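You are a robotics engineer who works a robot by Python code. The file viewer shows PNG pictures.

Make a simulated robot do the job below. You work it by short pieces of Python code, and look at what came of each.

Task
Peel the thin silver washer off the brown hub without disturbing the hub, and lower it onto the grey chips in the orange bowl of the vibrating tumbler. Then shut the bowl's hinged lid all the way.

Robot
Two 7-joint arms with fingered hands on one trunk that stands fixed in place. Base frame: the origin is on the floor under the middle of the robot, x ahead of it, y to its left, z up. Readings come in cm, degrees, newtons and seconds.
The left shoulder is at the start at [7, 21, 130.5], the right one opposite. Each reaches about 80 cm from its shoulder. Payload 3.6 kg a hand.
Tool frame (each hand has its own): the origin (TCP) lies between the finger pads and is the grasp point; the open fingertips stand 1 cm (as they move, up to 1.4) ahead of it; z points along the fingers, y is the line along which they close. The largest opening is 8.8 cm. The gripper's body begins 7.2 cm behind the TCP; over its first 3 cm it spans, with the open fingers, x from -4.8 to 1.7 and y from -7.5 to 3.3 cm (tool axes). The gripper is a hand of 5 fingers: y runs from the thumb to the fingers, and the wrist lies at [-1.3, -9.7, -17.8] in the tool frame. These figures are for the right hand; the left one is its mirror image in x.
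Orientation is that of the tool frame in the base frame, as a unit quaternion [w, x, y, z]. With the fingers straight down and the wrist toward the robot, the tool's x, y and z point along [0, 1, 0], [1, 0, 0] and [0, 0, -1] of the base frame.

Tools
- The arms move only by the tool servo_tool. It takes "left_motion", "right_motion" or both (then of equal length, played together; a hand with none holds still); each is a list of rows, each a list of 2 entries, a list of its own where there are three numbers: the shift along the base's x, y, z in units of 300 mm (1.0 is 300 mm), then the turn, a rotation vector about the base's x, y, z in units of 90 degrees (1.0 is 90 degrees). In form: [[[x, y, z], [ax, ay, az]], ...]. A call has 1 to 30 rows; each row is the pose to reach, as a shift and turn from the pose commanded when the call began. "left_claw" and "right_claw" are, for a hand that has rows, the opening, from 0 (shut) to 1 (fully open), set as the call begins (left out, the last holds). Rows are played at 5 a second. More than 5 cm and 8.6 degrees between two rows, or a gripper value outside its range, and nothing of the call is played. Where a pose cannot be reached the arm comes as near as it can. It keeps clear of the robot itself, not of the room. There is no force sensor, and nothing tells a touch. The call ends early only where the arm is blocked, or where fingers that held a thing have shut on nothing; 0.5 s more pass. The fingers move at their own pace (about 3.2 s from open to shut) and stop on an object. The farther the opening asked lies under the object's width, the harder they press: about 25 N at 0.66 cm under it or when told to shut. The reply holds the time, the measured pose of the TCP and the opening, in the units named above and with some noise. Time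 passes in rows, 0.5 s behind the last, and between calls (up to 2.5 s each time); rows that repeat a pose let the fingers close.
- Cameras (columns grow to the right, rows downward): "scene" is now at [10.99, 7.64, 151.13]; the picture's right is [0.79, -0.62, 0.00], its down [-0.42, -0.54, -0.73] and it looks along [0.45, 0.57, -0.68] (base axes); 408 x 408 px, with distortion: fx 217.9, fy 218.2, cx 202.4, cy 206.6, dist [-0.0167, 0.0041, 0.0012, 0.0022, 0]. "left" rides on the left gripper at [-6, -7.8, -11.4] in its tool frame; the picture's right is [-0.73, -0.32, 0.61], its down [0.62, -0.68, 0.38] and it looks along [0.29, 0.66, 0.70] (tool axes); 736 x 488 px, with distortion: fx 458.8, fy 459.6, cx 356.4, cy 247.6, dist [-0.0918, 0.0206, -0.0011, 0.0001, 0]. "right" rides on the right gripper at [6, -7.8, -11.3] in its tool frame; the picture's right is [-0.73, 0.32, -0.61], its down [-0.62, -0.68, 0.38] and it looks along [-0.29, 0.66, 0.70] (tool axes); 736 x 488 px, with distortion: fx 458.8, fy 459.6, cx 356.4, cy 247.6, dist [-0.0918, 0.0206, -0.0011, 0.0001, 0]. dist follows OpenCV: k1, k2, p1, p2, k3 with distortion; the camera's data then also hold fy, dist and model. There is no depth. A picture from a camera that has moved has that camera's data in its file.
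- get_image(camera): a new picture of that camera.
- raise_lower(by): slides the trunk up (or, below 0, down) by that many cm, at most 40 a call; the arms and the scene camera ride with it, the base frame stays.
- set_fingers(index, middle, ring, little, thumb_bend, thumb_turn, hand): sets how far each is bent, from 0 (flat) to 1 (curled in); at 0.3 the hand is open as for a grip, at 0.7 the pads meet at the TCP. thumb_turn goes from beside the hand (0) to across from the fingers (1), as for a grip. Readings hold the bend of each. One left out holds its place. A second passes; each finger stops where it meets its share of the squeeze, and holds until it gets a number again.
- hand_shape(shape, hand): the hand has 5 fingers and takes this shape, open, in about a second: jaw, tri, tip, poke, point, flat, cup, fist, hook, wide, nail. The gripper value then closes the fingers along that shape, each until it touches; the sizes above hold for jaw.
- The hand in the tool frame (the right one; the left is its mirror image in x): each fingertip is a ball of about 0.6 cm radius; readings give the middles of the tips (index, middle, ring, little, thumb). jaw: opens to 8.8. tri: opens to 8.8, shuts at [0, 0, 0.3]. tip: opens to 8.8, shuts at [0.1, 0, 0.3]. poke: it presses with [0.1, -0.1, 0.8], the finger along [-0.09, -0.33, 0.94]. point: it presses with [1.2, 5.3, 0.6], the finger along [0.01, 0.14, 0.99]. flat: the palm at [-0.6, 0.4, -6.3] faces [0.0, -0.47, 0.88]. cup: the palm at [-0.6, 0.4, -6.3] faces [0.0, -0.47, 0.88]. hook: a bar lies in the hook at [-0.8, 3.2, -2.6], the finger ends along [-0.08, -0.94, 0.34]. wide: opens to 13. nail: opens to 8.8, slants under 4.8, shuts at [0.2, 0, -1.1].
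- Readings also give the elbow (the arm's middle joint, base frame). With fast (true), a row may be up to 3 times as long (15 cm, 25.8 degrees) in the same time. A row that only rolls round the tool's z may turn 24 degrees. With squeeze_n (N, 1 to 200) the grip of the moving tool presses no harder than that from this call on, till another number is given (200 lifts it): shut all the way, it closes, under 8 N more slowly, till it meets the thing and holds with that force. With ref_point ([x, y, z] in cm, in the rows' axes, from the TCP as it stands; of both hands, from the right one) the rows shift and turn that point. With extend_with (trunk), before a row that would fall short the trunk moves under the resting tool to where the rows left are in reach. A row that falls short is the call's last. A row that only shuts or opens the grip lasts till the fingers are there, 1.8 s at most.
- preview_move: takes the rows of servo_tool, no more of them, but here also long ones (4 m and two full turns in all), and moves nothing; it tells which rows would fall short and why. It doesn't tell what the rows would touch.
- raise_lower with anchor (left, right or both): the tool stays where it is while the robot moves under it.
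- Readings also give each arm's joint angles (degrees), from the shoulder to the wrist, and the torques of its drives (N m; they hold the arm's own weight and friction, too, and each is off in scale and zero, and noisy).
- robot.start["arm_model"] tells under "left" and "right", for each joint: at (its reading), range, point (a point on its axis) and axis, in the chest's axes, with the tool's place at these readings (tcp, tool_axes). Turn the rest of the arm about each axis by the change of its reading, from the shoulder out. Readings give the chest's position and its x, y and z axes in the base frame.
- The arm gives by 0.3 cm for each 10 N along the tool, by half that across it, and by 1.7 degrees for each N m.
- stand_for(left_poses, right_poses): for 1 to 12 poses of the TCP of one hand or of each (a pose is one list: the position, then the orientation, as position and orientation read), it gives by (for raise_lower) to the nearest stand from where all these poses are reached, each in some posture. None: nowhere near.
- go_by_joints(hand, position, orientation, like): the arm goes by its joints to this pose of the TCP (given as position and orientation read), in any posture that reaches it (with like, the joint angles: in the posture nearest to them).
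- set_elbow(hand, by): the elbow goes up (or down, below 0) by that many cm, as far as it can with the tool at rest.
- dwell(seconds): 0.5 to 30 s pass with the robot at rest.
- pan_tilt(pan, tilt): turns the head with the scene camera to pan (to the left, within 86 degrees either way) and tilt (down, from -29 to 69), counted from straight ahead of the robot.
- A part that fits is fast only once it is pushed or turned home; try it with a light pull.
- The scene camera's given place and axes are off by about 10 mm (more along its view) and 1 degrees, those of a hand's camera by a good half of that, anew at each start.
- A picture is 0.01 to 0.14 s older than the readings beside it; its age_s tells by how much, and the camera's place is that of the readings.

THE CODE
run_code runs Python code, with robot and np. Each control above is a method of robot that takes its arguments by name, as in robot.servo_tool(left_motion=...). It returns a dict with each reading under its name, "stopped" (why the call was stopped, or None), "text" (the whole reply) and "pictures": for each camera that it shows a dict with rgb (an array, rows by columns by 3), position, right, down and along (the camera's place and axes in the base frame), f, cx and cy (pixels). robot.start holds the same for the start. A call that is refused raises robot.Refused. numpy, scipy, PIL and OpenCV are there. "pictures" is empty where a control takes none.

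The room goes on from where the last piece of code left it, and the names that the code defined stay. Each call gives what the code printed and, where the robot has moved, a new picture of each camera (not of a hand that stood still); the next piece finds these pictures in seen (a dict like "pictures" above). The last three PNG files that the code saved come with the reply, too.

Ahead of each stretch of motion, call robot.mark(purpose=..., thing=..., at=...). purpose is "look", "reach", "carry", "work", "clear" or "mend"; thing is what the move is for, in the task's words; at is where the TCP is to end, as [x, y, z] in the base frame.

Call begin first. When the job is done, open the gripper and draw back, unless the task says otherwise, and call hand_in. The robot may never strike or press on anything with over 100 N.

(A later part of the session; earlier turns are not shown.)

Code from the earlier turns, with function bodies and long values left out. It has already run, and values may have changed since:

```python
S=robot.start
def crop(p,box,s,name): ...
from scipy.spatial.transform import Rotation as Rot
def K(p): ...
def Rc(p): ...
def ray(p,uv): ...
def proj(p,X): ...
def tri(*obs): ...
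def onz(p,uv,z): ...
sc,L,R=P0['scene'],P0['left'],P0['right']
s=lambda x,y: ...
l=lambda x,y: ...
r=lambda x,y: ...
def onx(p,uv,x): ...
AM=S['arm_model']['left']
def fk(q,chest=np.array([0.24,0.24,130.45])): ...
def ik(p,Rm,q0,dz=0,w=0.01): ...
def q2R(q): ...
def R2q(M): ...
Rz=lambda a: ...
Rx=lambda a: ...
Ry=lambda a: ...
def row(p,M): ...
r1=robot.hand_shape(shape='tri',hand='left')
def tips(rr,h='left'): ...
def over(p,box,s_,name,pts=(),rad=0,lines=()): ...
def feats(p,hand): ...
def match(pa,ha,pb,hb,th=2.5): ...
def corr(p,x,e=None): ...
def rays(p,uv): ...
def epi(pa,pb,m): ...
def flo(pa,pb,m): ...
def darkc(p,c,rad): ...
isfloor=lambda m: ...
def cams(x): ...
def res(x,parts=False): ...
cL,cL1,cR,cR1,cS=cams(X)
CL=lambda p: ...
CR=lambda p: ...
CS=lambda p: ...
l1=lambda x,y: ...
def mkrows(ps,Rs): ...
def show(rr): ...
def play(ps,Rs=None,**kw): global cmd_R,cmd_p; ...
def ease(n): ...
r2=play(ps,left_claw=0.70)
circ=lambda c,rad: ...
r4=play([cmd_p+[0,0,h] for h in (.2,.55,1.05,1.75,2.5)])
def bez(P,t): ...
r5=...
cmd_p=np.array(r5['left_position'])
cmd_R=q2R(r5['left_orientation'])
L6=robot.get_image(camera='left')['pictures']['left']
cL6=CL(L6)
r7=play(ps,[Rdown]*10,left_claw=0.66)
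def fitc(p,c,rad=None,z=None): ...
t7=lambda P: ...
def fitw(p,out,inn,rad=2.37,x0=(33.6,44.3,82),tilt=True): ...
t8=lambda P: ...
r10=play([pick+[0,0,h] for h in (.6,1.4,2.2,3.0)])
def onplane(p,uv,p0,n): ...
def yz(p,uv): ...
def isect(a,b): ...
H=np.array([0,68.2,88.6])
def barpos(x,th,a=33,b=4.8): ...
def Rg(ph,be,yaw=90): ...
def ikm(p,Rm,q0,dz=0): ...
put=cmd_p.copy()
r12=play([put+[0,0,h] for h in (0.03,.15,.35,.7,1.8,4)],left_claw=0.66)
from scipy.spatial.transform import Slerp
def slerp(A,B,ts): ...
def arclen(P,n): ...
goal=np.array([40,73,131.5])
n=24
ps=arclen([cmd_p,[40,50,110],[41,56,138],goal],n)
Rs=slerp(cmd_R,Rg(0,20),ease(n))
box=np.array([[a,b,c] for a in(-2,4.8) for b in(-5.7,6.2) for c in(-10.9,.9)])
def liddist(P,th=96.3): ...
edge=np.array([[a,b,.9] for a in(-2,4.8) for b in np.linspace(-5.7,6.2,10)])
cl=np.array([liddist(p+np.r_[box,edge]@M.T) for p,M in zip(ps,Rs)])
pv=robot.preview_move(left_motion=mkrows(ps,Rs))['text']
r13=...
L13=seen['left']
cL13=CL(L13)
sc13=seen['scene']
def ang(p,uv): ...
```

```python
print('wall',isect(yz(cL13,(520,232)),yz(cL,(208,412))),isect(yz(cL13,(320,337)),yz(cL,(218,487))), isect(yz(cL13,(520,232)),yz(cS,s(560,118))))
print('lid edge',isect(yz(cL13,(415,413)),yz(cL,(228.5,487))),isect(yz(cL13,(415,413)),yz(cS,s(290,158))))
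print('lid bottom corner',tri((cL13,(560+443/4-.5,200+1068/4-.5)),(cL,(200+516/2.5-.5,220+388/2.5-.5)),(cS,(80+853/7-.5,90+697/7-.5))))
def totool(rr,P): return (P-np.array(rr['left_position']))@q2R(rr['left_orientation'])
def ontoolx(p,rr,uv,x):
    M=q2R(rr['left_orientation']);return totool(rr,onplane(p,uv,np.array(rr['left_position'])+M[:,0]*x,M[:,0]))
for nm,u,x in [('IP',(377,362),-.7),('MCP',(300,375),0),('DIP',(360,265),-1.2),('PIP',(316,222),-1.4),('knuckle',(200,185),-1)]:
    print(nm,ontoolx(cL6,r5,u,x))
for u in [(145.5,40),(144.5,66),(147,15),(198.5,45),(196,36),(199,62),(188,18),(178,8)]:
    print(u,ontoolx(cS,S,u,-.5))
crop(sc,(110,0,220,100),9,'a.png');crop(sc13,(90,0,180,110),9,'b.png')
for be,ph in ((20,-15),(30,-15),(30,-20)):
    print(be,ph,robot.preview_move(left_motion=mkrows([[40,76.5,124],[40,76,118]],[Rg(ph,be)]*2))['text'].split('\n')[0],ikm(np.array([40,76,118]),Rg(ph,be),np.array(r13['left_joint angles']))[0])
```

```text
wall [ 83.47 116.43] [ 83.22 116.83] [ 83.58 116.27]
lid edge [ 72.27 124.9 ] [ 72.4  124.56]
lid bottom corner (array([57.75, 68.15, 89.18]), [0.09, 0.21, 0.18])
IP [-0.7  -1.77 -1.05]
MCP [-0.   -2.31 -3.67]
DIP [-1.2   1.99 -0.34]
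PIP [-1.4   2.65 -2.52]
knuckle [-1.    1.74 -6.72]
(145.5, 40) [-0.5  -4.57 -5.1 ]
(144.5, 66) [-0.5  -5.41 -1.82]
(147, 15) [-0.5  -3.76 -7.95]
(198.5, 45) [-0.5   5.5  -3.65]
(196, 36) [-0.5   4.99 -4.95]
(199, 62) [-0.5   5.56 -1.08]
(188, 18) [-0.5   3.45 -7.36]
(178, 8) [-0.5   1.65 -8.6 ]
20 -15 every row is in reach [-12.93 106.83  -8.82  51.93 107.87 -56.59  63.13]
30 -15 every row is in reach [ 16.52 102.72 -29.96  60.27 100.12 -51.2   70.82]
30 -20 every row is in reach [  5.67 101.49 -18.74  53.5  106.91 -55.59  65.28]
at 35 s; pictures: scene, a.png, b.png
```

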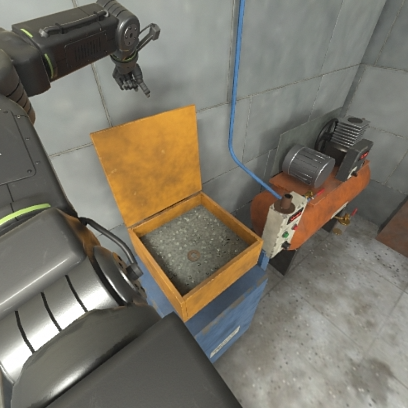

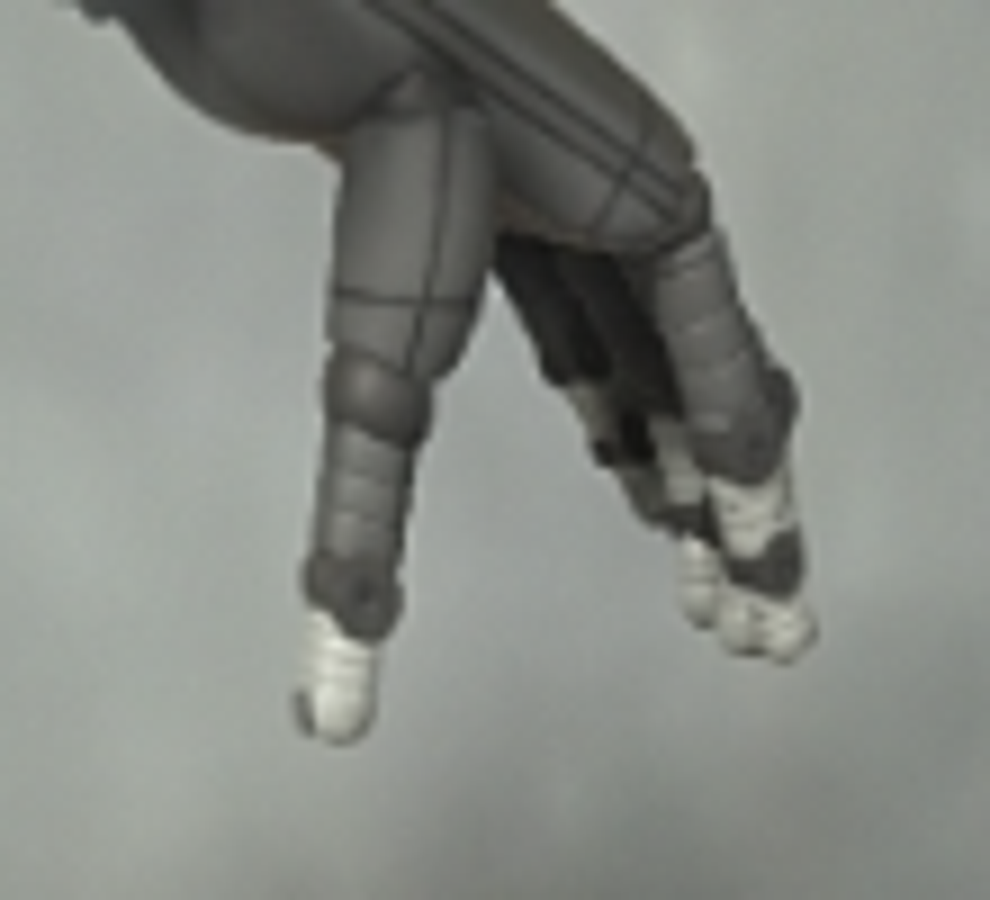

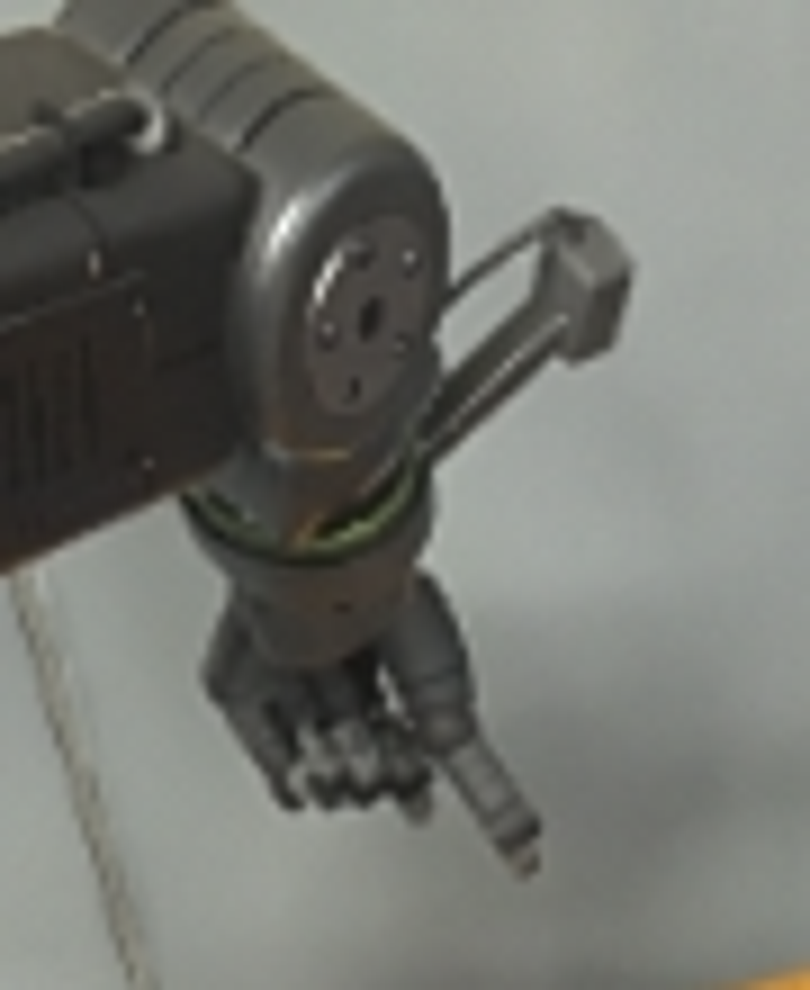

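```python
robot.mark(purpose="reach",thing="bowl's hinged lid",at=[41,76,119])
rr=robot.hand_shape(shape='jaw',hand='left')
goal=np.array([40.6,77.0,123.0]);n=11
ps=arclen([cmd_p,[40.3,77.5,130],goal],n);Rs=slerp(cmd_R,Rg(-15,23),ease(n))
r14=play(ps,Rs,left_claw=0.34,squeeze_n=20)
print(tips(r14))
```

```text
stopped None
time 38.3
left_position [40.81, 77.22, 123.02]
left_orientation [0.196, -0.027, 0.972, -0.128]
left_opening 3.01
left_bend [0.56, 0.56, 0.57, 0.57, 0.56, 1.0]
left_fingertips [[-0.49, 2.04, 0.33], [0.89, 2.09, 0.29], [2.31, 2.01, 0.0], [3.47, 2.31, -1.02], [-0.02, -2.23, 0.22]]
left_joint angles [-17.9, 106.1, 8.7, 44.4, 101.9, -64.6, 60.3]
left_joint torques [4.79, 14.02, 4.29, -1.32, -0.16, 0.51, 0.0]
left_elbow [12.51, 50.39, 138.12]
chest position [0.22, 0.24, 130.49]
["left joints allow a turn about the tool's z of: [20.0, -20.0]"]
[[ 41.38  79.16 122.38]
 [ 40.1   79.08 121.89]
 [ 38.68  78.92 121.63]
 [ 37.21  79.34 122.03]
 [ 40.92  75.02 123.41]]
at 38 s; pictures: scene, left
```

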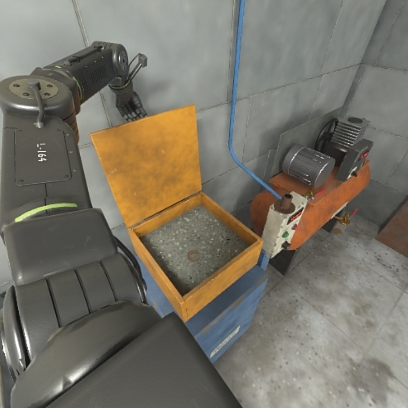

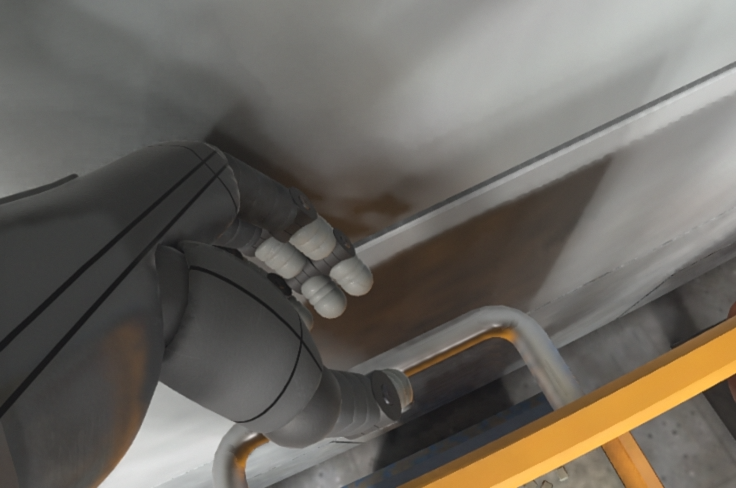

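```python
L14=seen['left'];cL14=CL(L14);print(cL14['position'])
crop(L14,(200,280,620,488),3.5,'a.png')
t13=lambda x,y:(300+x/4.5-.5,270+y/4.5-.5)
for nm,p,u in [('13 top',cL13,t13(600,324)),('13 bot',cL13,t13(650,425)),('13 top',cL13,t13(200,545)),('13 bot',cL13,t13(250,622))]:
    print(nm,ang(p,u))
g=np.asarray(L14['rgb']).astype(int)
for x in (430,460): print(x,[(y,tuple(g[y,x])) for y in range(310,372,2)])
print('lid edge',isect(yz(cL14,(555,409)),yz(cS,s(290,158))),isect(yz(cL14,(555,409)),yz(cL13,(415,413))))
print('wall',isect(yz(cL14,(540,156)),yz(cL13,(520,232))))
```

```text
[ 41.73  73.04 137.56]
13 top (array([ 65.22, 144.28]), 63.55)
13 bot (array([ 65.22, 144.28]), 66.5)
13 top (array([ 65.22, 144.28]), 63.92)
13 bot (array([ 65.22, 144.28]), 66.33)
430 [(310, (np.int64(61), np.int64(50), np.int64(42))), (312, (np.int64(62), np.int64(50), np.int64(42))), (314, (np.int64(65), np.int64(53), np.int64(45))), (316, (np.int64(60), np.int64(49), np.int64(43))), (318, (np.int64(57), np.int64(47), np.int64(41))), (320, (np.int64(55), np.int64(48), np.int64(43))), (322, (np.int64(54), np.int64(47), np.int64(42))), (324, (np.int64(55), np.int64(47), np.int64(41))), (326, (np.int64(57), np.int64(49), np.int64(42))), (328, (np.int64(55), np.int64(49), np.int64(43))), (330, (np.int64(78), np.int64(73), np.int64(71))), (332, (np.int64(85), np.int64(82), np.int64(82))), (334, (np.int64(84), np.int64(81), np.int64(80))), (336, (np.int64(101), np.int64(100), np.int64(97))), (338, (np.int64(111), np.int64(111), np.int64(107))), (340, (np.int64(110), np.int64(110), np.int64(106))), (342, (np.int64(113), np.int64(111), np.int64(108))), (344, (np.int64(112), np.int64(111), np.int64(106))), (346, (np.int64(111), np.int64(109), np.int64(104))), (348, (np.int64(111), np.int64(107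), np.int64(101))), (350, (np.int64(115), np.int64(110), np.int64(103))), (352, (np.int64(120), np.int64(113), np.int64(108))), (354, (np.int64(133), np.int64(125), np.int64(120))), (356, (np.int64(149), np.int64(141), np.int64(134))), (358, (np.int64(85), np.int64(71), np.int64(59))), (360, (np.int64(78), np.int64(55), np.int64(32))), (362, (np.int64(100), np.int64(69), np.int64(35))), (364, (np.int64(115), np.int64(83), np.int64(48))), (366, (np.int64(73), np.int64(54), np.int64(39))), (368, (np.int64(61), np.int64(55), np.int64(53))), (370, (np.int64(59), np.int64(56), np.int64(55)))]
460 [(310, (np.int64(58), np.int64(51), np.int64(45))), (312, (np.int64(60), np.int64(51), np.int64(46))), (314, (np.int64(59), np.int64(52), np.int64(47))), (316, (np.int64(84), np.int64(80), np.int64(78))), (318, (np.int64(88), np.int64(86), np.int64(84))), (320, (np.int64(94), np.int64(93), np.int64(90))), (322, (np.int64(114), np.int64(113), np.int64(110))), (324, (np.int64(121), np.int64(120), np.int64(117))), (326, (np.int64(120), np.int64(120), np.int64(116))), (328, (np.int64(122), np.int64(120), np.int64(117))), (330, (np.int64(120), np.int64(118), np.int64(113))), (332, (np.int64(119), np.int64(117), np.int64(112))), (334, (np.int64(121), np.int64(116), np.int64(112))), (336, (np.int64(122), np.int64(115), np.int64(111))), (338, (np.int64(123), np.int64(115), np.int64(110))), (340, (np.int64(147), np.int64(140), np.int64(134))), (342, (np.int64(156), np.int64(148), np.int64(141))), (344, (np.int64(82), np.int64(65), np.int64(52))), (346, (np.int64(84), np.int64(58), np.int64(30))), (348, (np.int64(112), np.int64(77), np.int64(38))), (350, (np.int64(119), np.int64(87), np.int64(51))), (352, (np.int64(66), np.int64(50), np.int64(38))), (354, (np.int64(58), np.int64(53), np.int64(50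))), (356, (np.int64(60), np.int64(55), np.int64(54))), (358, (np.int64(60), np.int64(56), np.int64(54))), (360, (np.int64(59), np.int64(55), np.int64(53))), (362, (np.int64(58), np.int64(53), np.int64(52))), (364, (np.int64(53), np.int64(49), np.int64(47))), (366, (np.int64(50), np.int64(45), np.int64(44))), (368, (np.int64(49), np.int64(44), np.int64(43))), (370, (np.int64(47), np.int64(42), np.int64(41)))]
lid edge [ 72.68 124.44] [ 72.66 123.84]
wall [ 83.47 116.45]
at 38 s; pictures: a.png
```

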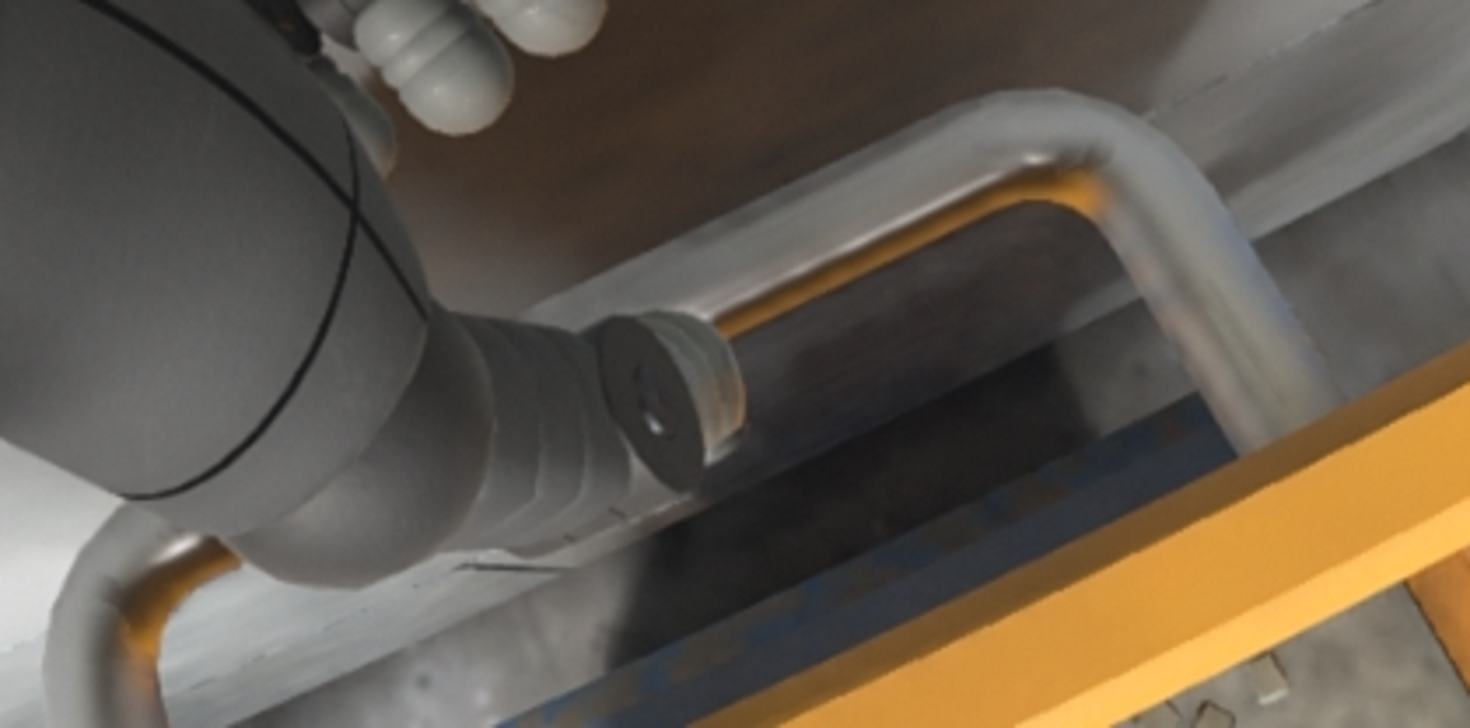

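```python
a1=ang(cL14,(430,329.5))[1];a2=ang(cL14,(430,365.7))[1];print(a1,a2,ang(cL14,(460,315))[1],ang(cL14,(460,351.3))[1])
g=np.asarray(L13['rgb']).astype(int)
for x in (400,440): print(x,[(y,*map(int,g[y,x])) for y in range(int(358-(x-400)/2),int(392-(x-400)/2))])
d=lambda a:np.array([np.cos(np.radians(a)),-np.sin(np.radians(a))])
B=isect((cL14['position'][1:],d((a1+a2)/2)),(cL13['position'][1:],d(65.1)))
print('bar',B,'dia',np.radians(a2-a1)*np.linalg.norm(B-cL14['position'][1:]),np.radians(2.7)*np.linalg.norm(B-cL13['position'][1:]))
print('posts',onz(cL14,(548,372),B[1]),onz(cL14,(229,480),B[1]))
crop(L6,(130,360,300,488),6,'a.png');crop(L,(390,350,500,488),7,'b.png');crop(L13,(600,430,736,488),9,'c.png')
```

```text
77.16 81.04 77.17 81.06
400 [(358, 60, 47, 35), (359, 62, 49, 38), (360, 60, 48, 38), (361, 77, 68, 61), (362, 101, 97, 92), (363, 111, 109, 106), (364, 117, 116, 114), (365, 123, 123, 121), (366, 127, 128, 125), (367, 130, 131, 128), (368, 132, 132, 129), (369, 129, 129, 125), (370, 126, 125, 121), (371, 121, 119, 114), (372, 120, 116, 111), (373, 122, 117, 112), (374, 130, 124, 119), (375, 138, 131, 126), (376, 135, 127, 122), (377, 126, 118, 111), (378, 120, 110, 101), (379, 103, 89, 77), (380, 86, 66, 49), (381, 84, 59, 35), (382, 95, 65, 34), (383, 108, 74, 36), (384, 121, 84, 44), (385, 133, 98, 59), (386, 121, 92, 61), (387, 90, 69, 48), (388, 73, 60, 48), (389, 71, 62, 54), (390, 69, 61, 54), (391, 70, 62, 56)]
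440 [(338, 55, 44, 36), (339, 53, 43, 35), (340, 61, 53, 48), (341, 97, 92, 89), (342, 107, 105, 103), (343, 104, 104, 102), (344, 108, 108, 105), (345, 113, 111, 109), (346, 116, 114, 112), (347, 118, 116, 115), (348, 119, 117, 116), (349, 118, 116, 114), (350, 115, 113, 110), (351, 114, 112, 107), (352, 116, 113, 107), (353, 117, 113, 108), (354, 121, 116, 111), (355, 124, 117, 111), (356, 125, 116, 110), (357, 132, 121, 113), (358, 121, 108, 97), (359, 100, 82, 65), (360, 91, 66, 42), (361, 99, 69, 37), (362, 111, 76, 37), (363, 122, 83, 39), (364, 133, 94, 49), (365, 135, 100, 62), (366, 90, 64, 39), (367, 63, 45, 31), (368, 58, 45, 37), (369, 59, 47, 40), (370, 57, 47, 40), (371, 58, 48, 41)]
bar [ 76.37 120.26] dia 1.1936300932923976 1.2482900644308228
posts [ 46.07  73.75 120.26] [ 33.9   75.09 120.26]
at 38 s; pictures: a.png, b.png, c.png
```

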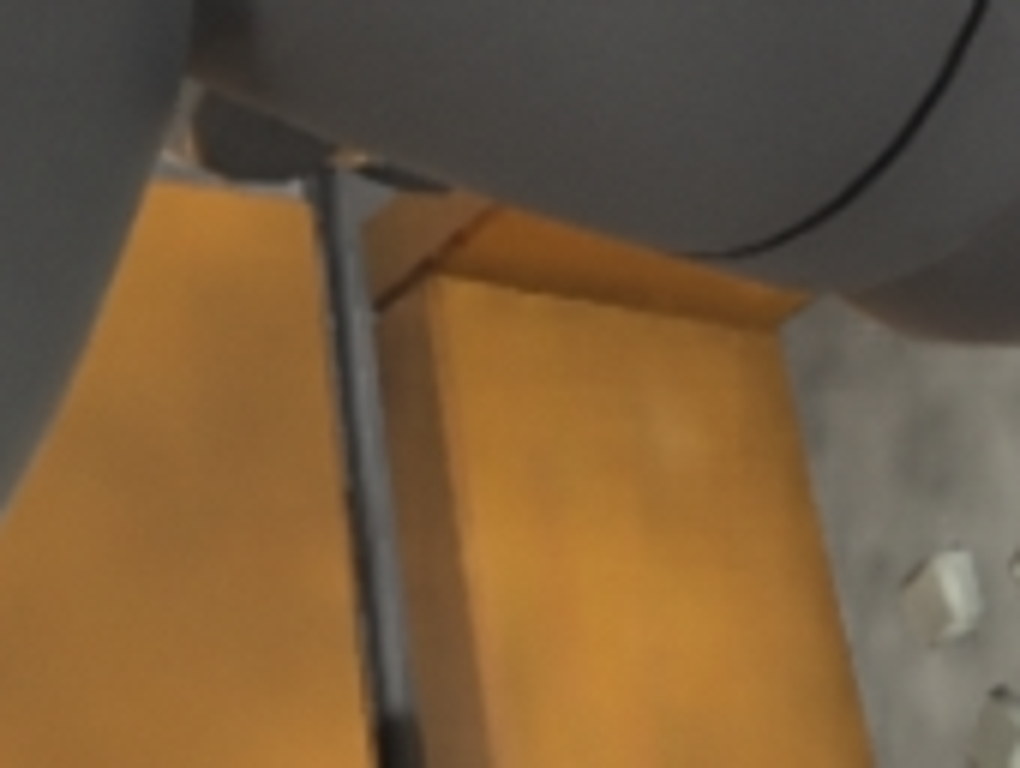

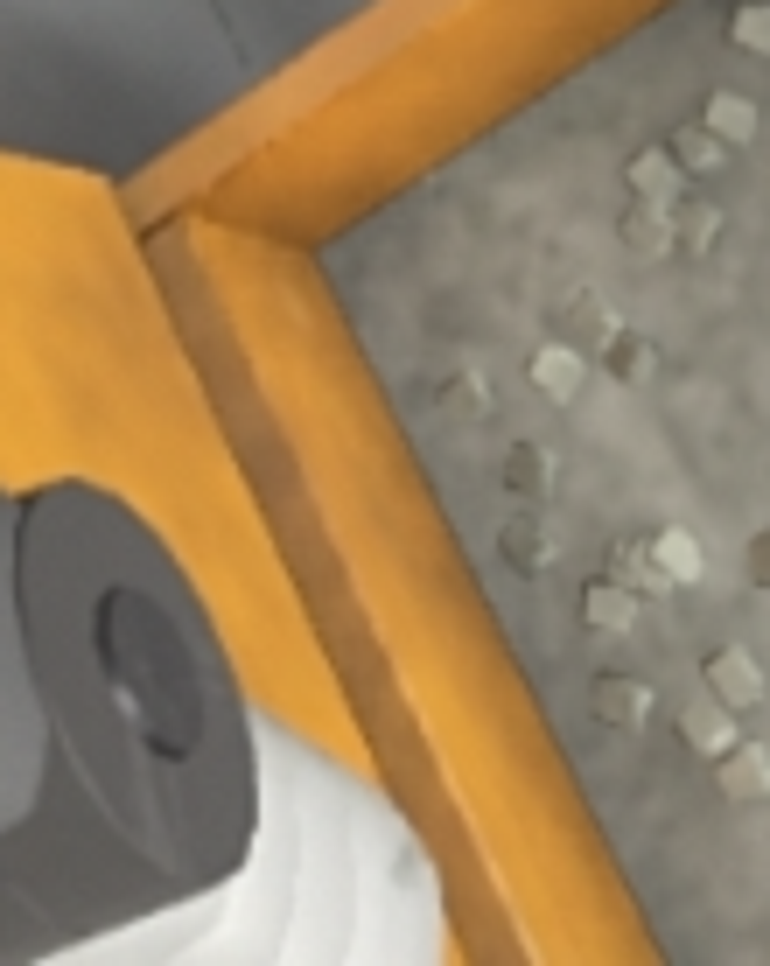

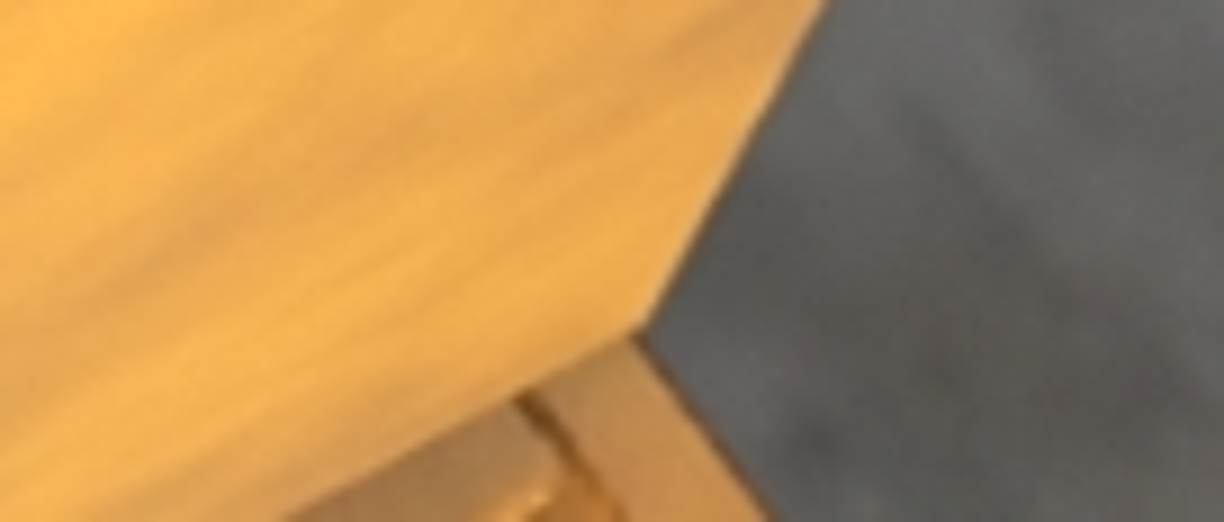

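```python
t6=lambda x,y:(130+x/6-.5,360+y/6-.5);tc=lambda x,y:(600+x/9-.5,430+y/9-.5);tb=lambda x,y:(390+x/7-.5,350+y/7-.5)
print('lid bottom inner',isect(yz(cL6,t6(340,450)),yz(cL13,tc(400,457))),isect(yz(cL6,t6(340,450)),yz(cL,tb(260,515))))
print('rim inner',isect(yz(cL6,t6(462,500)),yz(cL,tb(322,515))),isect(yz(cL6,t6(462,500)),yz(cL13,tc(520,490))))
print('rim outer',onz(cL6,t6(392,500),88.3))
print('bar13',ang(cL13,(400,361.2))[1],ang(cL13,(400,386.7))[1],ang(cL13,(440,340.4))[1],ang(cL13,(440,366))[1])
Hh=np.array([0,68.65,88.7]);Bar=np.array([40.6,76.38,120.25])
bt=np.array([0,0.15,-1.3])   # bar in the tool frame
def pose(a,ph,be=23):
    M=Rg(ph,be);return Hh+Rx(a)@(Bar-Hh)-M@bt,M
print(pose(0,-15),pose(95,-28))
ps=[];Rs=[]
for a in np.linspace(0,95,20):
    p,M=pose(a,-15-13*min(1,a/70));ps.append(p);Rs.append(M)
print(robot.preview_move(left_motion=mkrows(ps,Rs))['text'])
p,M=pose(0,-15);print('lid edge in tool',[(np.array([x,72.65,124.4])-p)@M for x in (34,36,38,40)])
```

```text
lid bottom inner [68.27 89.03] [68.27 89.02]
rim inner [67.43 87.91] [67.5  87.85]
rim outer [53.89 68.3  88.3 ]
bar13 63.83 66.51 63.83 66.5
(array([ 41.11,  75.93, 119.13]), array([[-0.92,  0.  ,  0.39],
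       [-0.1 ,  0.97, -0.24],
       [-0.38, -0.26, -0.89]])) (array([41.11, 35.85, 92.66]), array([[-0.92,  0.  ,  0.39],
       [-0.18,  0.88, -0.43],
       [-0.34, -0.47, -0.81]]))
every row is in reach
left fingertips at the last pose, as now bent (base frame): [[41.8, 37.7, 91.6], [40.5, 37.4, 91.1], [39.1, 37.3, 90.9], [37.6, 37.7, 91.2], [41.3, 33.8, 93.5]]
lid edge in tool [array([ 4.89, -4.53, -6.68]), array([ 3.05, -4.53, -5.9 ]), array([ 1.2 , -4.53, -5.12]), array([-0.64, -4.53, -4.34])]
at 38 s; pictures: scene
```

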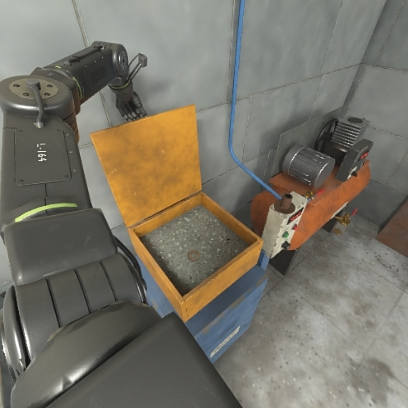

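```python
Hh=np.array([0,68.8,88.6])
goal,M=pose(0,-15)
robot.mark(purpose="reach",thing="bowl's hinged lid",at=[float(v) for v in goal])
r15=play([cmd_p+(goal-cmd_p)*t for t in ease(5)])
if r15['stopped'] is None and np.linalg.norm(np.array(r15['left_position'])-goal)<.5:
    r15=play([goal],left_claw=0.0,squeeze_n=18)
L15=r15['pictures'].get('left') or robot.get_image(camera='left')['pictures']['left']
over(CL(L15),(200,170,560,488),3.5,'a.png',lines=[[[x,76.38,120.25] for x in np.linspace(34,46,9)]])
```

```text
stopped None
time 40.6
left_position [41.23, 76.01, 119.0]
left_orientation [0.197, -0.027, 0.972, -0.127]
left_opening 3.01
left_bend [0.56, 0.56, 0.57, 0.57, 0.56, 1.0]
left_fingertips [[-0.49, 2.04, 0.33], [0.89, 2.09, 0.29], [2.31, 2.01, 0.0], [3.47, 2.31, -1.02], [-0.02, -2.23, 0.22]]
left_joint angles [-11.0, 101.5, 3.4, 52.5, 94.7, -61.9, 66.7]
left_joint torques [4.38, 14.74, 4.95, -0.79, -0.21, 0.39, -0.01]
left_elbow [11.05, 50.98, 136.18]
chest position [0.21, 0.24, 130.49]
["left joints allow a turn about the tool's z of: [70.0, -30.0]"]
stopped None
time 42.5
left_position [41.42, 75.72, 119.02]
left_orientation [0.196, -0.026, 0.972, -0.126]
left_opening 0.1
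left_bend [0.71, 0.72, 0.72, 0.72, 0.68, 1.0]
left_fingertips [[-0.32, 0.23, 0.18], [0.96, 0.05, 0.12], [2.34, -0.08, 0.05], [3.56, 0.04, -0.98], [0.18, -0.44, 0.08]]
left_joint angles [-10.8, 101.4, 3.2, 52.9, 94.5, -61.8, 67.0]
left_joint torques [4.63, 16.26, 5.62, -3.57, -0.89, 1.13, 0.06]
left_elbow [11.12, 51.04, 136.08]
chest position [0.26, 0.05, 130.49]
["left joints allow a turn about the tool's z of: [70.0, -30.0]"]
at 42 s; pictures: scene, left, a.png
```

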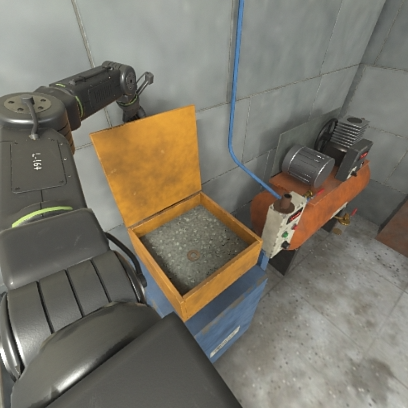

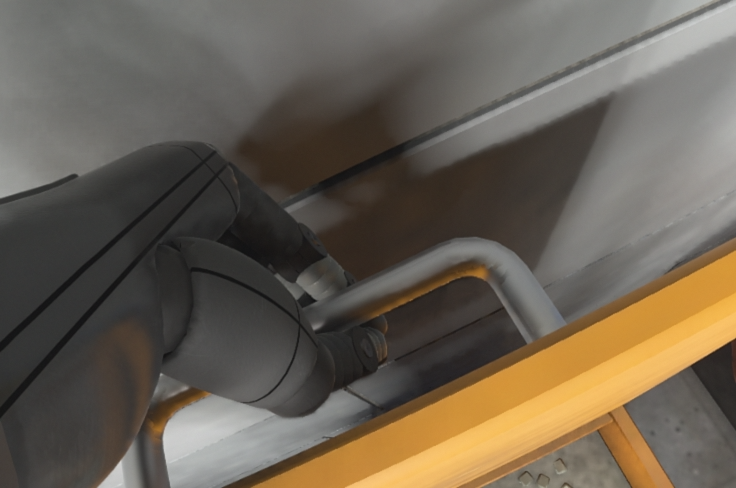

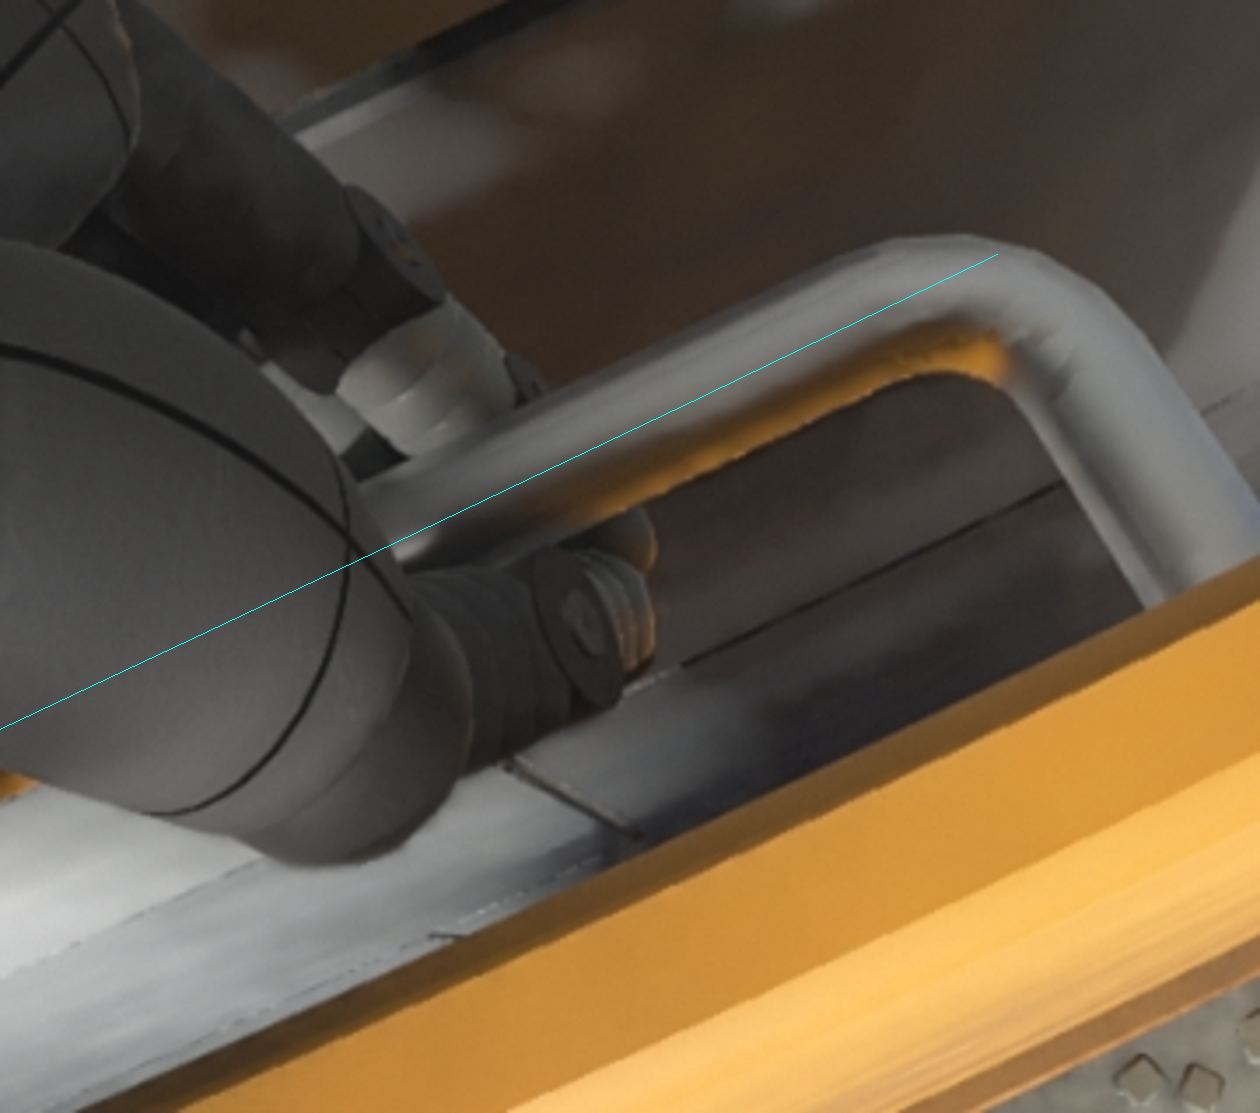

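```python
bt=np.array([0,0.35,-1.35])
phi=lambda a:-15-13*min(1,a/70)
ps=[];Rs=[]
for a in 52*ease(13):
    p,M=pose(a,phi(a));ps.append(p);Rs.append(M)
robot.mark(purpose="work",thing="bowl's hinged lid",at=[float(v) for v in pose(95,-28)[0]])
r16=play(ps,Rs);print(ps[-1])
L16=r16['pictures'].get('left') or robot.get_image(camera='left')['pictures']['left']
b=Hh+Rx(52)@(Bar-Hh)
over(CL(L16),(100,120,636,488),2.2,'a.png',lines=[[[x,b[1],b[2]] for x in np.linspace(34,46,9)]])
```

```text
stopped None
time 45.6
left_position [41.29, 47.98, 113.01]
left_orientation [0.193, -0.041, 0.957, -0.211]
left_opening 0.02
left_bend [0.68, 0.73, 0.72, 0.72, 0.72, 1.0]
left_fingertips [[-0.56, 0.42, 0.37], [0.76, -0.34, 0.09], [2.27, -0.16, 0.05], [3.52, 0.07, -1.03], [-0.1, -0.15, 0.12]]
left_joint angles [22.6, 113.1, -35.4, 119.3, 82.1, -57.8, 127.0]
left_joint torques [6.13, 10.95, 9.35, 1.49, 0.97, 0.58, 0.0]
left_elbow [5.29, 49.96, 140.96]
chest position [0.59, 0.76, 130.54]
["left joints allow a turn about the tool's z of: [170.0, -90.0]"]
[ 41.13  47.69 113.08]
at 46 s; pictures: scene, right, left, a.png
```

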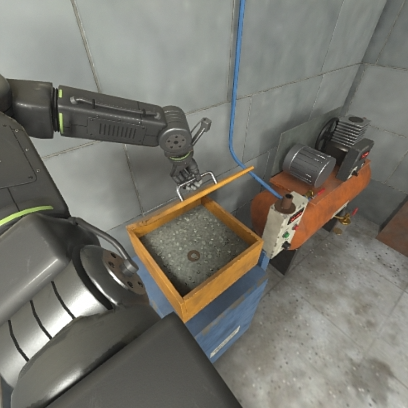

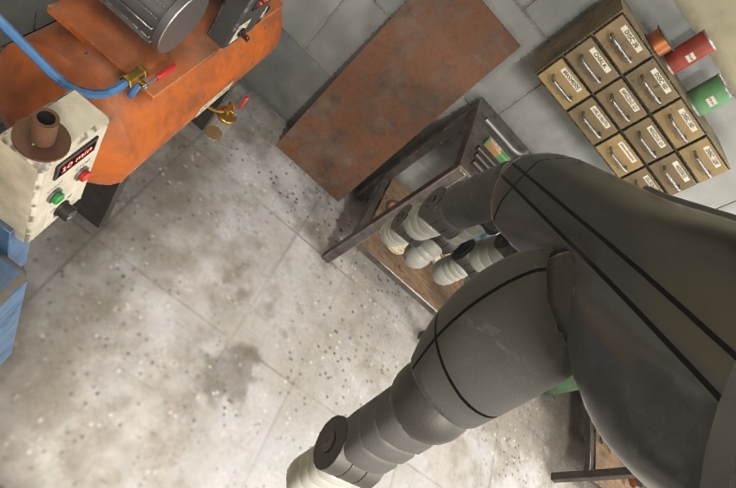

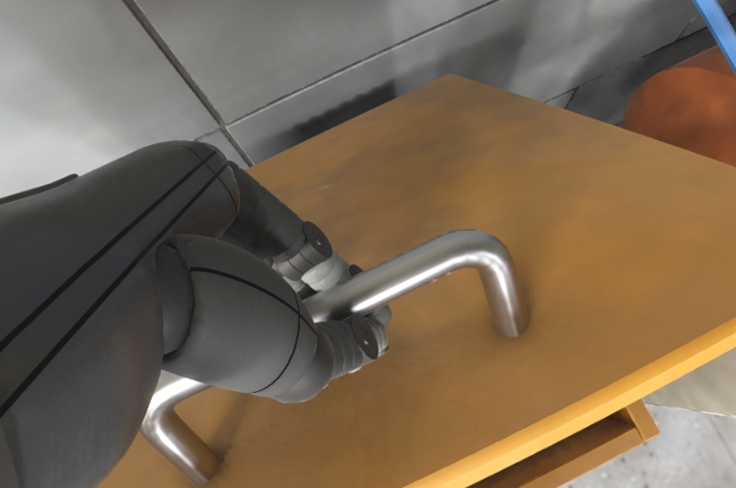

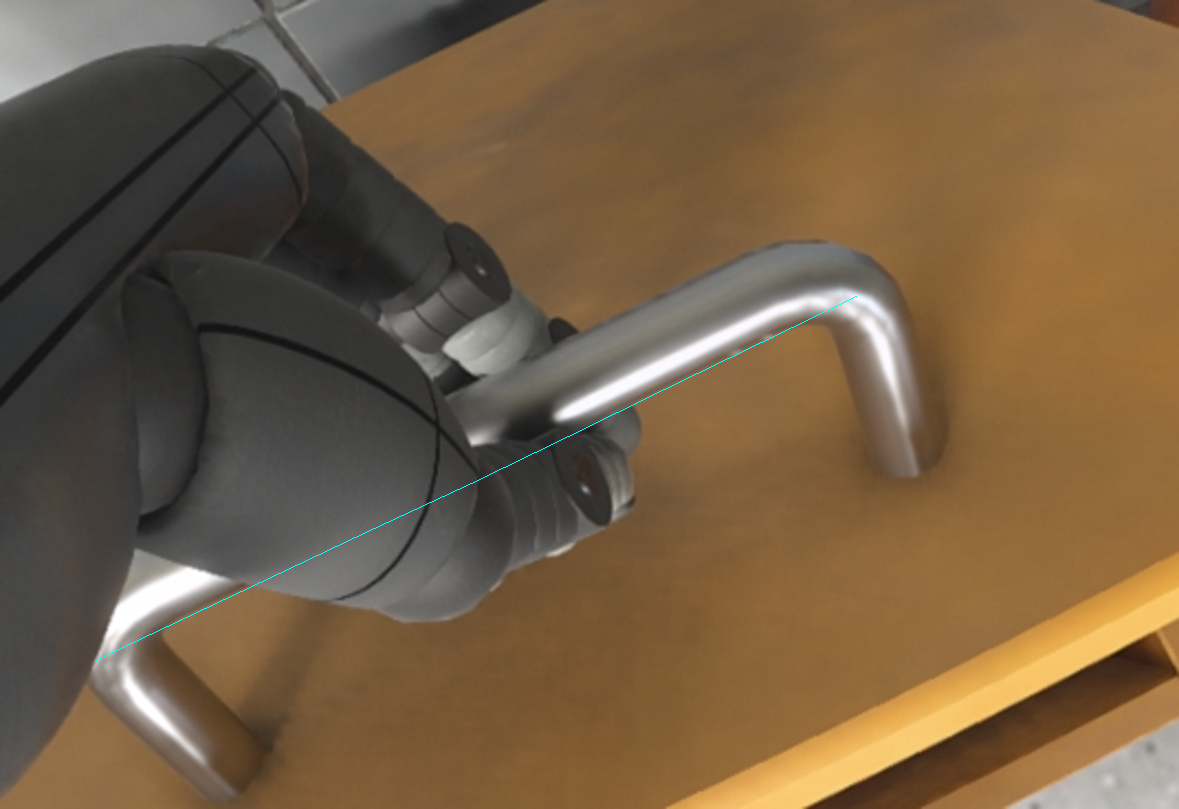

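```python
cL16=CL(L16);cS16=CS(seen['scene'])
t16=lambda x,y:(100+x/2.2-.5,120+y/2.2-.5)
a1=ang(cL16,t16(680,287))[1];a2=ang(cL16,t16(715,362))[1]
dist=1.2/np.radians(a2-a1);B2=cL16['position'][1:]+dist*d((a1+a2)/2);print(a1,a2,B2,b[1:])
print('post foot',onx(cL16,t16(908,440),46.07),onx(cL16,t16(230,765),33.9))
print('back top corner',onx(cL16,(450,73),57.8))
print('bar in tool',totool(r16,np.r_[40.7,B2]),'radius',np.linalg.norm(B2-Hh[1:]),np.linalg.norm((Bar-Hh)[1:]))
print('front edge',isect(yz(cL16,(600,402)),yz(cS16,(200,193))), onx(cS16,(252,167),57.8),onx(cS16,(133,228),22))
def grav_feats(q):
    a,M,P=fk(q);ax=[];Rm=np.eye(3);F=np.zeros((7,4))
    for i in range(7):
        v=np.array(AM['axis'][i]);ax.append(Rm@v);Rm=Rm@Rot.from_rotvec(v*np.radians(q[i]-AM['at'][i])).as_matrix()
    for j,(pt,nj) in enumerate([(P[3],3),(P[5],5),(a,7),(P[2],2)]):
        for i in range(nj): F[i,j]=np.cross(ax[i],(pt-P[i])/100)[2]
    J=np.array([np.cross(ax[i],(a-P[i])/100) for i in range(7)])
    return np.c_[F,np.eye(7)],J
free=[S,r1,r2,r4,r5,r7,r10,r12,r13,r14]
A=np.vstack([grav_feats(k['left_joint angles'])[0] for k in free]);y=np.concatenate([k['left_joint torques'] for k in free])
gm=np.linalg.lstsq(A,y,rcond=None)[0];print(gm,np.std(A@gm-y))
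def force(rr):
    A,J=grav_feats(rr['left_joint angles']);return -np.linalg.lstsq(J,np.array(rr['left_joint torques'])-A@gm,rcond=None)[0]
print(force(r14),force(r15),force(r16))
```

```text
77.15 81.82 [ 49.24 113.62] [ 48.53 114.06]
post foot [ 46.07  46.45 112.32] [ 33.9   46.41 111.02]
back top corner [57.8  68.8  90.24]
bar in tool [ 0.13  0.89 -1.22] radius 31.75547096531182 32.5450288062555
front edge [ 43.23 113.8 ] [ 57.8   43.14 113.62] [22.   58.82 97.02]
[-13.01  12.68   3.6  127.82  -0.01  -0.02   1.39   0.29  -0.11   0.14
  -0.06] 0.25120922871402185
[-0.23 -1.03  1.34] [-0.52 -7.49 -1.  ] [  5.5    8.54 -11.69]
at 46 s; pictures: none, as the robot has not moved
```

```python
H2=np.array([0,69.2,88.6]);v=(b-H2)[1:];ra=np.linalg.norm(v);t_a=np.degrees(np.arctan2(v[1],-v[0]));t_e=np.degrees(np.arcsin(4.6/32.2))
def pose2(t,rad,ph):
    M=Rg(ph,23);return H2+[40.6,-rad*np.cos(np.radians(t)),rad*np.sin(np.radians(t))]-M@bt,M
ps=[];Rs=[];n=14
for i,e in enumerate(ease(n)):
    rad=32.1+.1*e+(ra-32.1)*max(0,1-(i+1)/3)
    p,M=pose2(t_a+(t_e-t_a)*e,rad,phi(52+43*e));ps.append(p);Rs.append(M)
pv=robot.preview_move(left_motion=mkrows(ps,Rs))['text'];print(pv,ps[-1])
if 'fall short' not in pv:
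    robot.mark(purpose="work",thing="bowl's hinged lid",at=[float(v) for v in ps[-1]])
    r17=play(ps,Rs);print(force(r17))
    crop(robot.get_image(camera='scene')['pictures']['scene'],(120,170,320,340),6,'a.png')
```

```text
every row is in reach
left fingertips at the last pose, as now bent (base frame): [[41.8, 36.8, 91.9], [40.5, 36.0, 92.0], [39.1, 35.9, 91.6], [37.6, 36.3, 91.8], [41.3, 36.3, 92.3]] [41.13 36.44 92.27]
stopped None
time 48.8
left_position [41.07, 36.27, 92.35]
left_orientation [0.192, -0.047, 0.952, -0.233]
left_opening 0.02
left_bend [0.71, 0.74, 0.72, 0.72, 0.72, 1.0]
left_fingertips [[-0.46, 0.16, 0.29], [0.82, -0.33, 0.11], [2.27, -0.16, 0.05], [3.51, 0.02, -1.0], [0.01, -0.4, 0.21]]
left_joint angles [9.1, 76.3, -40.6, 119.4, 39.2, -65.9, 150.8]
left_joint torques [4.01, 10.21, 5.8, 0.99, -0.71, -0.24, -0.04]
left_elbow [10.64, 50.35, 121.92]
chest position [0.24, 0.2, 130.41]
["left joints allow a turn about the tool's z of: [80.0, -60.0]"]
[-1.61 -2.29  2.2 ]
at 49 s; pictures: scene, right, left, a.png
```

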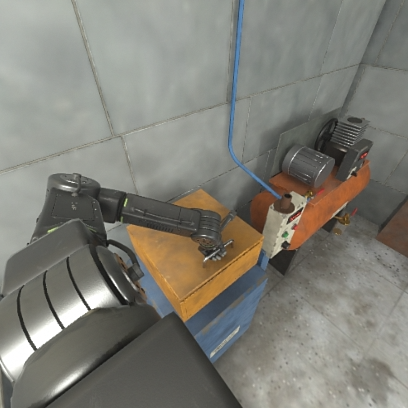

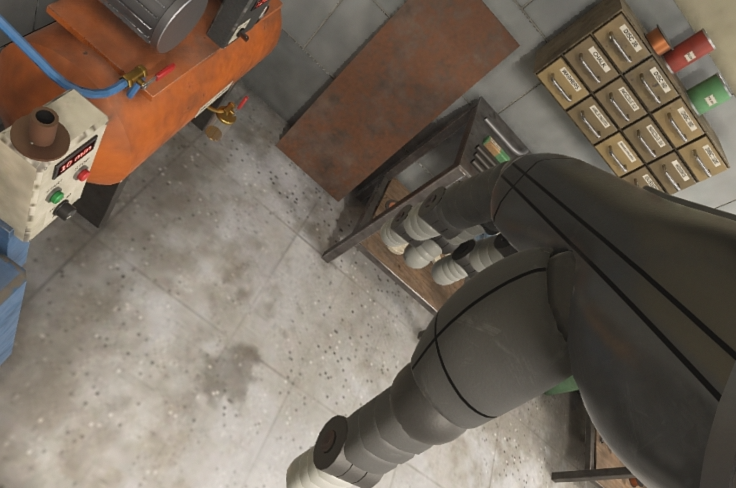

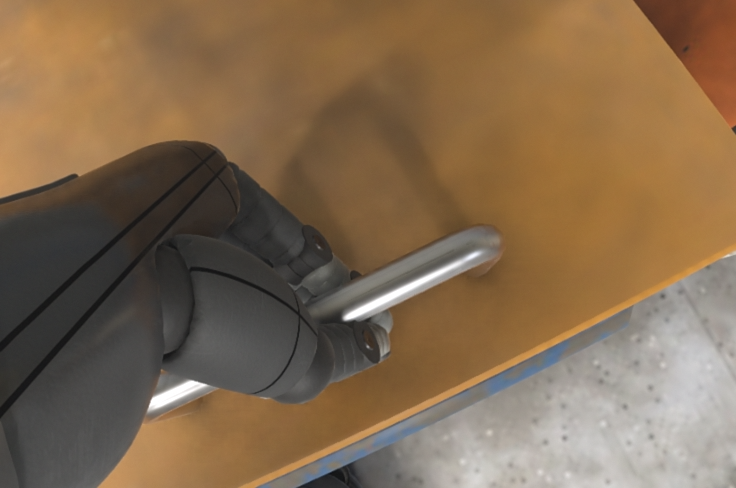

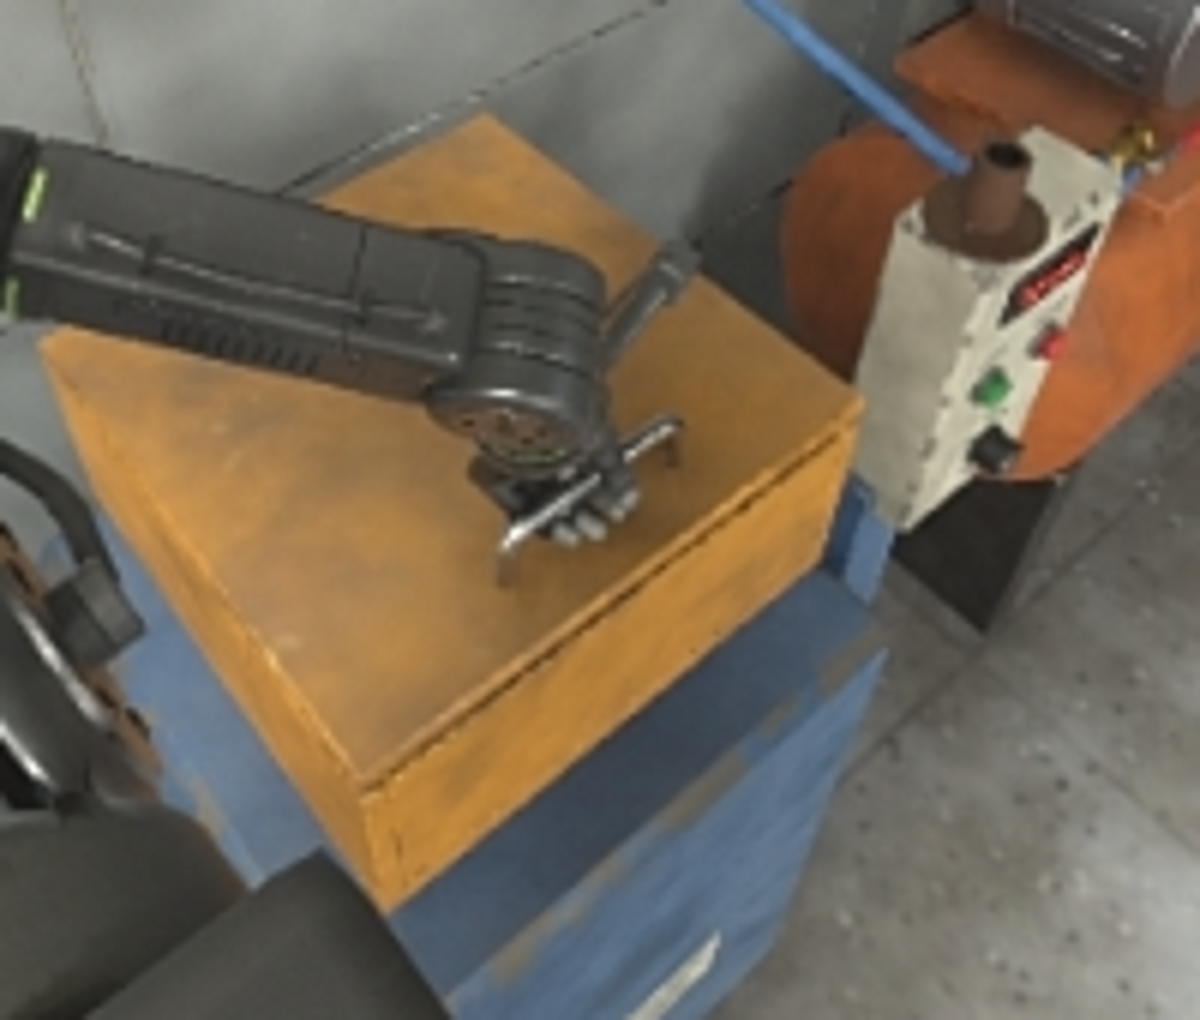

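```python
L17=seen['left'];sc17=seen['scene']
goal=cmd_p+[0,-.15,-.55]
robot.mark(purpose="work",thing="bowl's hinged lid",at=[float(v) for v in goal])
r18=play([(cmd_p+goal)/2,goal]);print(force(r18))
sc18=robot.get_image(camera='scene')['pictures']['scene']
crop(sc17,(170,220,280,330),9,'a.png');crop(sc18,(170,220,280,330),9,'b.png')
```

```text
stopped None
time 49.5
left_position [41.18, 36.17, 91.6]
left_orientation [0.191, -0.046, 0.952, -0.234]
left_opening 0.02
left_bend [0.71, 0.74, 0.72, 0.72, 0.71, 1.0]
left_fingertips [[-0.46, 0.16, 0.29], [0.82, -0.33, 0.11], [2.27, -0.16, 0.05], [3.51, 0.02, -1.0], [0.01, -0.4, 0.21]]
left_joint angles [8.8, 75.3, -41.0, 118.6, 38.0, -65.6, 150.8]
left_joint torques [3.54, 10.08, 5.17, 0.91, -0.6, -0.49, 0.03]
left_elbow [10.56, 50.19, 121.32]
chest position [0.23, 0.22, 130.41]
["left joints allow a turn about the tool's z of: [80.0, -60.0]"]
[-0.97 -2.42  3.22]
at 50 s; pictures: scene, left, a.png, b.png
```

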